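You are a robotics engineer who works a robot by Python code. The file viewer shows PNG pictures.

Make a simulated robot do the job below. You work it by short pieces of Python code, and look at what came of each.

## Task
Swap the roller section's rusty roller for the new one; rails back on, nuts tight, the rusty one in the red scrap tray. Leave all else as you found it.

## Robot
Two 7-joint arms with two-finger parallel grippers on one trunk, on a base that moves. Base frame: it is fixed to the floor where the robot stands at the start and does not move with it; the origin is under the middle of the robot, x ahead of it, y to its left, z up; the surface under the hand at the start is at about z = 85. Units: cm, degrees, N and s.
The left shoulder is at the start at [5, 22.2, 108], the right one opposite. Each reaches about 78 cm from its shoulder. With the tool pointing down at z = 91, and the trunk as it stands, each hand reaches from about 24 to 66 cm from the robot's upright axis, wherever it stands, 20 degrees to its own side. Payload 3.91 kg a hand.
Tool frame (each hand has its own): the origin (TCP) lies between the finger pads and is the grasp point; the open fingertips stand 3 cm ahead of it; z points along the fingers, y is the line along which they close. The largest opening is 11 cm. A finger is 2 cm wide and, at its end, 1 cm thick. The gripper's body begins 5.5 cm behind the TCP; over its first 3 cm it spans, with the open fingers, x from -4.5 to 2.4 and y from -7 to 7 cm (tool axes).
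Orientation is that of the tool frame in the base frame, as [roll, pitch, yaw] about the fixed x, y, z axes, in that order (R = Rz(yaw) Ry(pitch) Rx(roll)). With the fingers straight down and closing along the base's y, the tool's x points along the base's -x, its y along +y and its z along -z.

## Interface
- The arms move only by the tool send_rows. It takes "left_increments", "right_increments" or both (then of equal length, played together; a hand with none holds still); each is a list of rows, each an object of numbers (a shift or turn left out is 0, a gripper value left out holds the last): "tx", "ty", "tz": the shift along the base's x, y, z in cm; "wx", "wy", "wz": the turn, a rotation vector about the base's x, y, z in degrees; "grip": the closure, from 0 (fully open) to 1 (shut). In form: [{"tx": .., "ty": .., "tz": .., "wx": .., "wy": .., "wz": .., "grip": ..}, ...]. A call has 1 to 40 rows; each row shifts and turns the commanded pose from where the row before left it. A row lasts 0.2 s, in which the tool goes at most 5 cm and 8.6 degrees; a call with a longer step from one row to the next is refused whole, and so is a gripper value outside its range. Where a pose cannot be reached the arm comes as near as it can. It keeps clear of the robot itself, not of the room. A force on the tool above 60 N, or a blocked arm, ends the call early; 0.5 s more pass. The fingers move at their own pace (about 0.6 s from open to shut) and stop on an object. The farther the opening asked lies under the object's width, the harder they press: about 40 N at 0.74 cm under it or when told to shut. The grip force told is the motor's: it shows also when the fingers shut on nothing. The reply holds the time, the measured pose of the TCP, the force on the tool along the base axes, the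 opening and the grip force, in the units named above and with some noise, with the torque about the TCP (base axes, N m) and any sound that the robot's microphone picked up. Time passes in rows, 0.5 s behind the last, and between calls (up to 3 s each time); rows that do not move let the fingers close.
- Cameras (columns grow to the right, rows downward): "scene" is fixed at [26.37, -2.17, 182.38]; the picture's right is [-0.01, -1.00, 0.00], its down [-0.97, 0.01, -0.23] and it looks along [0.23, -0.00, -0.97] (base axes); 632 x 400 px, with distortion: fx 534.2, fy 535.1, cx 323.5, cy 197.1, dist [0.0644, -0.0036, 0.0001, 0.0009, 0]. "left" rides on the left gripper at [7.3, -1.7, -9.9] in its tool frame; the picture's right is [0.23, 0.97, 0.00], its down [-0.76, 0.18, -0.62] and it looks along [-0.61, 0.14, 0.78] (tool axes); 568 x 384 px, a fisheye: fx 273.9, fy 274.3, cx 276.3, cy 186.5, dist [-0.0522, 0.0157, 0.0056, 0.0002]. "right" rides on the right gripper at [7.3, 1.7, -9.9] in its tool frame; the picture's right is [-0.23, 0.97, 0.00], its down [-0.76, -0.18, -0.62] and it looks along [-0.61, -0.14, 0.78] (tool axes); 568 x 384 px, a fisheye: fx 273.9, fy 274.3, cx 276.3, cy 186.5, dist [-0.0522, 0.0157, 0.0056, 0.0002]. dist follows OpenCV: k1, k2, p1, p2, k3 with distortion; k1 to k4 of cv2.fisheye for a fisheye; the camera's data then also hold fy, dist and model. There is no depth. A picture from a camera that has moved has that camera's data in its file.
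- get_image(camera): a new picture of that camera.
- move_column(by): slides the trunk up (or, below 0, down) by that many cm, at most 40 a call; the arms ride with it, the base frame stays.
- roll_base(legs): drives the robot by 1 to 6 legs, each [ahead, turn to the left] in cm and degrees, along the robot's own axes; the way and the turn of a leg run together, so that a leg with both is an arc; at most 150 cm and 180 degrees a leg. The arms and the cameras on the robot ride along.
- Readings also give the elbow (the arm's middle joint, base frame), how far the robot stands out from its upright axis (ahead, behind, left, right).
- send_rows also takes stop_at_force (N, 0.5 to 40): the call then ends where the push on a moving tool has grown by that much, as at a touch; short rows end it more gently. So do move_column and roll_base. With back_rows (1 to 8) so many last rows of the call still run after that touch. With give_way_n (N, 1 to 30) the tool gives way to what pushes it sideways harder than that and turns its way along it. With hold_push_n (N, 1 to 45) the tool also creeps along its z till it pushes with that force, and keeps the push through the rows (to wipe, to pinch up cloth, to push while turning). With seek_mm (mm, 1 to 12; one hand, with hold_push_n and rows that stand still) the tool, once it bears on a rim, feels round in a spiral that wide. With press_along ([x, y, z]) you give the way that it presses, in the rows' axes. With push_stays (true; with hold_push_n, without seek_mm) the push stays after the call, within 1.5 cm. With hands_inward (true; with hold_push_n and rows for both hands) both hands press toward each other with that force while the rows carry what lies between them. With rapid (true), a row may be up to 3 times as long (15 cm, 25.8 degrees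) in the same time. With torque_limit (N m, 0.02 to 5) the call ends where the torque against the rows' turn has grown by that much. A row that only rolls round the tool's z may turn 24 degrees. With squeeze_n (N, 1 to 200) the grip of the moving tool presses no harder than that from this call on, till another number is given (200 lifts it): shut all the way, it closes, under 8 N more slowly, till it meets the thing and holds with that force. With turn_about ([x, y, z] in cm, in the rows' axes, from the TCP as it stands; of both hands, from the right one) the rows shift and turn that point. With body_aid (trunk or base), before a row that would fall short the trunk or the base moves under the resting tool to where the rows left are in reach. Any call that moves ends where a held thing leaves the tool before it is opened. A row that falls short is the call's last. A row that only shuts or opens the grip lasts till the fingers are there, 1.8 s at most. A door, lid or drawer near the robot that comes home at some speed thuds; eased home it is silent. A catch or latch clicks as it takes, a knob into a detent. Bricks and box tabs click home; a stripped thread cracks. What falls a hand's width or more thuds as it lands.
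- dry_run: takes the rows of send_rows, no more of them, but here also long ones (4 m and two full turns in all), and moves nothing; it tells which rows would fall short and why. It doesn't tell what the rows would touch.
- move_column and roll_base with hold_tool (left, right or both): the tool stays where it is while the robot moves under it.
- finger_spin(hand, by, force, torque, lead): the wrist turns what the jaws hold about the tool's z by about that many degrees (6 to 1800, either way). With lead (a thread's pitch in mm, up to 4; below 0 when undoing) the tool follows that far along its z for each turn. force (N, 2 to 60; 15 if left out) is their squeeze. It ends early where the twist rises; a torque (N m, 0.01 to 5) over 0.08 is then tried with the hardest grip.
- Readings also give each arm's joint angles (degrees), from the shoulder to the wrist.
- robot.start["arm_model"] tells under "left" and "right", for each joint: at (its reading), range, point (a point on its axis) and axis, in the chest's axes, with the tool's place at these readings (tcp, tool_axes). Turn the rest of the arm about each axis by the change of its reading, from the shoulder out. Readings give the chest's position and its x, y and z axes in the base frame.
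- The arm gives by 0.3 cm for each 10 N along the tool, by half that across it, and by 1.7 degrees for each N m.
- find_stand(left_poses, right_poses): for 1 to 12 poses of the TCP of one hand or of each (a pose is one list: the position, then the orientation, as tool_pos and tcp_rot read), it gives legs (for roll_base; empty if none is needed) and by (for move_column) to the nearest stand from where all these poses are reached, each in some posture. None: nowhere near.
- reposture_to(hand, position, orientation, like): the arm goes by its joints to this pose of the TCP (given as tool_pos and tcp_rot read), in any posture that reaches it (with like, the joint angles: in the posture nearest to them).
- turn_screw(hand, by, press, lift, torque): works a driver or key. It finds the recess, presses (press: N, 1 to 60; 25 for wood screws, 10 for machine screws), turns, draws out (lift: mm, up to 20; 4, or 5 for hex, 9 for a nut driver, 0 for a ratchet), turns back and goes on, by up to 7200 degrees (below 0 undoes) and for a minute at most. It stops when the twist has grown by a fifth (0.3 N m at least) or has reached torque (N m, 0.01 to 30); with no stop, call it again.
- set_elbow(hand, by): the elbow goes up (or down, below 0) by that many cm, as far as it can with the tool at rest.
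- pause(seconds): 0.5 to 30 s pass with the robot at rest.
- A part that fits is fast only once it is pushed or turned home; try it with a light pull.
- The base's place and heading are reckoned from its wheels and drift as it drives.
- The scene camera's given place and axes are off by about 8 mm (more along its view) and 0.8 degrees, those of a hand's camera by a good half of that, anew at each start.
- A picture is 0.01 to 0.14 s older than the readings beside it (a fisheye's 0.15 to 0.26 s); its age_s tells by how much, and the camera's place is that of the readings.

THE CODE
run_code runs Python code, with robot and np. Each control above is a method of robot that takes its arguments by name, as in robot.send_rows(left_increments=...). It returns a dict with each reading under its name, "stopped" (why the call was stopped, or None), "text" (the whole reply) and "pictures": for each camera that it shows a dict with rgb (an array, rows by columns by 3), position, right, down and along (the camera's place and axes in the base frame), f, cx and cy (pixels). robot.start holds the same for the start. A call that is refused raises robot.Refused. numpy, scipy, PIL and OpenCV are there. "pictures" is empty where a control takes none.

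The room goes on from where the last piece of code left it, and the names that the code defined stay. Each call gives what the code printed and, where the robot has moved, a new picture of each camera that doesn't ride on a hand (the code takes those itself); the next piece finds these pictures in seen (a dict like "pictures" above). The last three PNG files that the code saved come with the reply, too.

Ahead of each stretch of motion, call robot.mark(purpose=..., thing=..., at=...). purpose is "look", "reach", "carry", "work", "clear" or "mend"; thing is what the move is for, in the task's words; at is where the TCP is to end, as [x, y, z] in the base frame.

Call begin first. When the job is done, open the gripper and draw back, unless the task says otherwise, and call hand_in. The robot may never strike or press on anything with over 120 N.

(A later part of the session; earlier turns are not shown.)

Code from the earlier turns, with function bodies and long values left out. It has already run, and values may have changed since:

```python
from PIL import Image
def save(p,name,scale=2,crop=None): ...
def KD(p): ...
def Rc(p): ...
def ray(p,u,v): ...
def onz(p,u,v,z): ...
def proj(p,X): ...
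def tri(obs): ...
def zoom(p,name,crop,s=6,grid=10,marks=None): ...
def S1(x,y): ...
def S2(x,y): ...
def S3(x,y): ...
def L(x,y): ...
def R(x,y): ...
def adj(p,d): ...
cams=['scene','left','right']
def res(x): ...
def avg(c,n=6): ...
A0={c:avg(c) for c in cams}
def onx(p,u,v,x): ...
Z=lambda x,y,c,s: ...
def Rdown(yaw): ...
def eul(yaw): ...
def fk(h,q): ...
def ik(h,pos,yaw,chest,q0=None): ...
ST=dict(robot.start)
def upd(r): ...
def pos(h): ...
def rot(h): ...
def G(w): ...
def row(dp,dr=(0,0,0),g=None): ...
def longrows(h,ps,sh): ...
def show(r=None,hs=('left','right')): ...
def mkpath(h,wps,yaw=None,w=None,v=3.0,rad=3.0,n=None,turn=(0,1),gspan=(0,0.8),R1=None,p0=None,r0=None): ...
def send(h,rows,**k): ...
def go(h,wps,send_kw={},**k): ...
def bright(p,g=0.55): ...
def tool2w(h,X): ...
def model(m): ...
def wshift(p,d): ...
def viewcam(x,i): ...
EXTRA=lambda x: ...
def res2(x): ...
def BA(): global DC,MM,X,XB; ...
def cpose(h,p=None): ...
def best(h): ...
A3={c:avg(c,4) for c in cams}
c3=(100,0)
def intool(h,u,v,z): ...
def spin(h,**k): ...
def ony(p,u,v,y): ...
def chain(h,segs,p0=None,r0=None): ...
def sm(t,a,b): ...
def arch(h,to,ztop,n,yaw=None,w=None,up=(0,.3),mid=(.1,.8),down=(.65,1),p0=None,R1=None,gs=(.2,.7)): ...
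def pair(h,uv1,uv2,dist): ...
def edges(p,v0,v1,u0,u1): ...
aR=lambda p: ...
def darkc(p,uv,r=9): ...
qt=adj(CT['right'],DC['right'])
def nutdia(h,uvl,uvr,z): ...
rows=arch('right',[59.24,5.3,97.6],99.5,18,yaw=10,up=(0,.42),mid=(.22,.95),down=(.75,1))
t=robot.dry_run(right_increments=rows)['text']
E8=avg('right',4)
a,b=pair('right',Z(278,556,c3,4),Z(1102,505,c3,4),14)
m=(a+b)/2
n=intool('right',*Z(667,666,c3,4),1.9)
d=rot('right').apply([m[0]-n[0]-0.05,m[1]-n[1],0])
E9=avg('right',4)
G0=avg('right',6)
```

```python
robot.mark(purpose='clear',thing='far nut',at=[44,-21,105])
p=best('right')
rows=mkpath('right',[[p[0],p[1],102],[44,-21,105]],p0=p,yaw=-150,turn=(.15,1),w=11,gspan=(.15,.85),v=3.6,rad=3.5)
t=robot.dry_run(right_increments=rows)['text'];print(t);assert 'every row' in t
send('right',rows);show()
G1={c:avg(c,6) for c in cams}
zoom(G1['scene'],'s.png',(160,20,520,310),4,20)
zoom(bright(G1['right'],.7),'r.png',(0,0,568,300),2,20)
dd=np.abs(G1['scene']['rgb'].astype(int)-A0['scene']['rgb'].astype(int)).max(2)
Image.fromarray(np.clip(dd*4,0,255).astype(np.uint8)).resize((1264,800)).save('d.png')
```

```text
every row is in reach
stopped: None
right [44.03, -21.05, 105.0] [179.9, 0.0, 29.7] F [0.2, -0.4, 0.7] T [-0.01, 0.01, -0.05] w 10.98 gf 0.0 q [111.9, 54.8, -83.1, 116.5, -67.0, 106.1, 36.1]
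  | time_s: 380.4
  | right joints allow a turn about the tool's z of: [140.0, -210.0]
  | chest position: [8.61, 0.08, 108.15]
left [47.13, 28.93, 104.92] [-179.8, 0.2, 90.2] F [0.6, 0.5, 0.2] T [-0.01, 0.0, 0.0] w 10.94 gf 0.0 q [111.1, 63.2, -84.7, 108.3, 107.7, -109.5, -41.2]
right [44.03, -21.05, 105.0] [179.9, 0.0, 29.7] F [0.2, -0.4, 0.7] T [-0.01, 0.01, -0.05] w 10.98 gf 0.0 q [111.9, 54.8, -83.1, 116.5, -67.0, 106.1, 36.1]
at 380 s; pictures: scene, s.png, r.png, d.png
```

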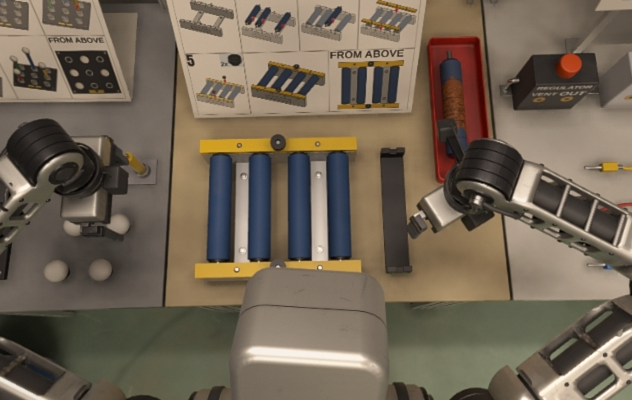

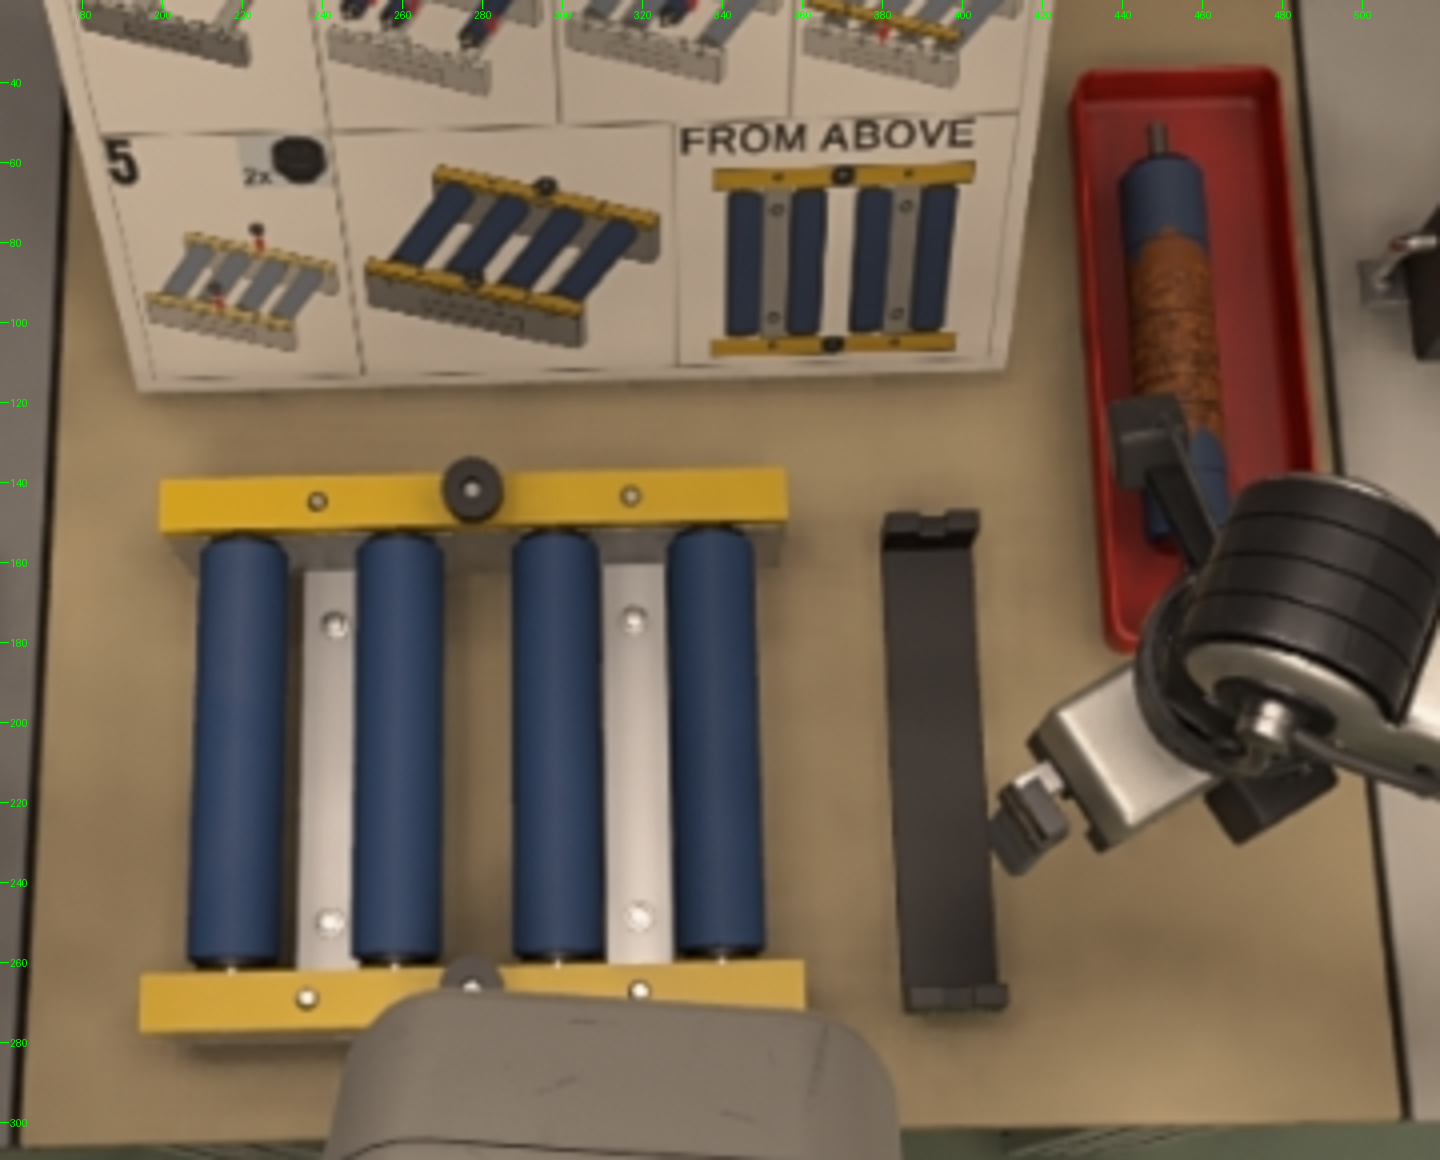

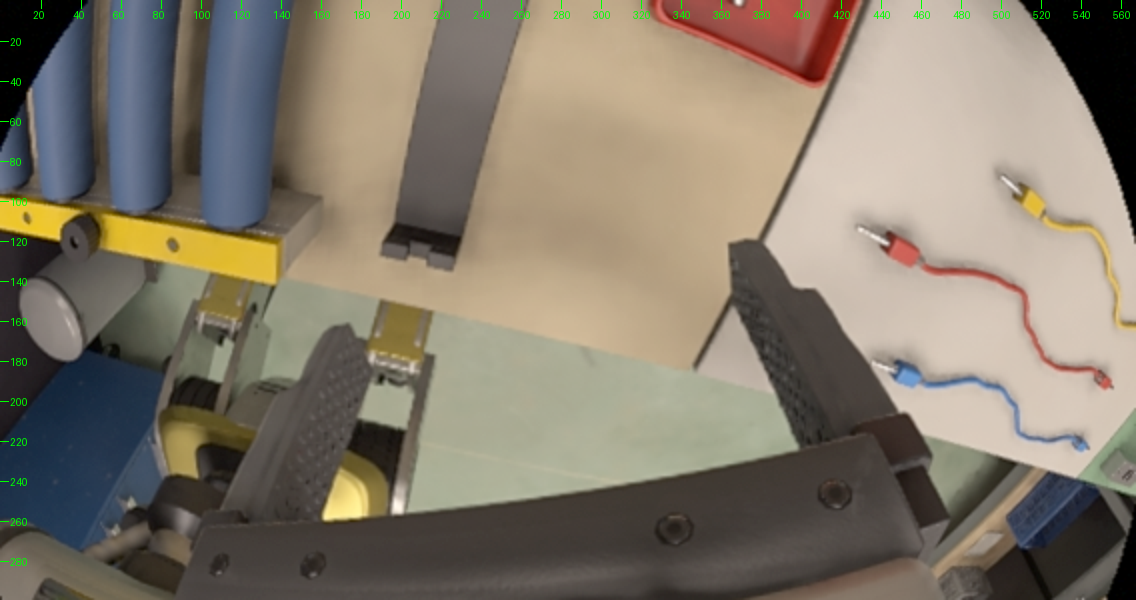

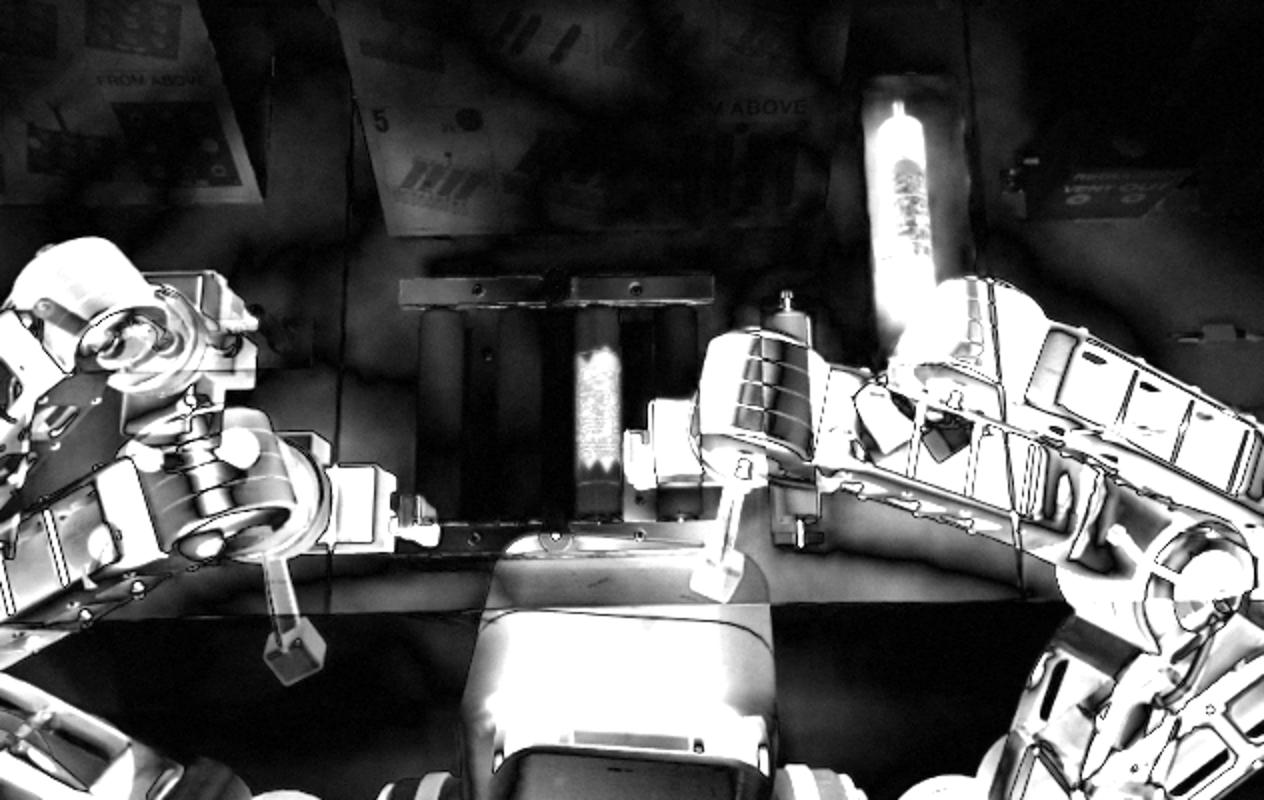

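Request:
hand_in()

```text
Handed in.
```

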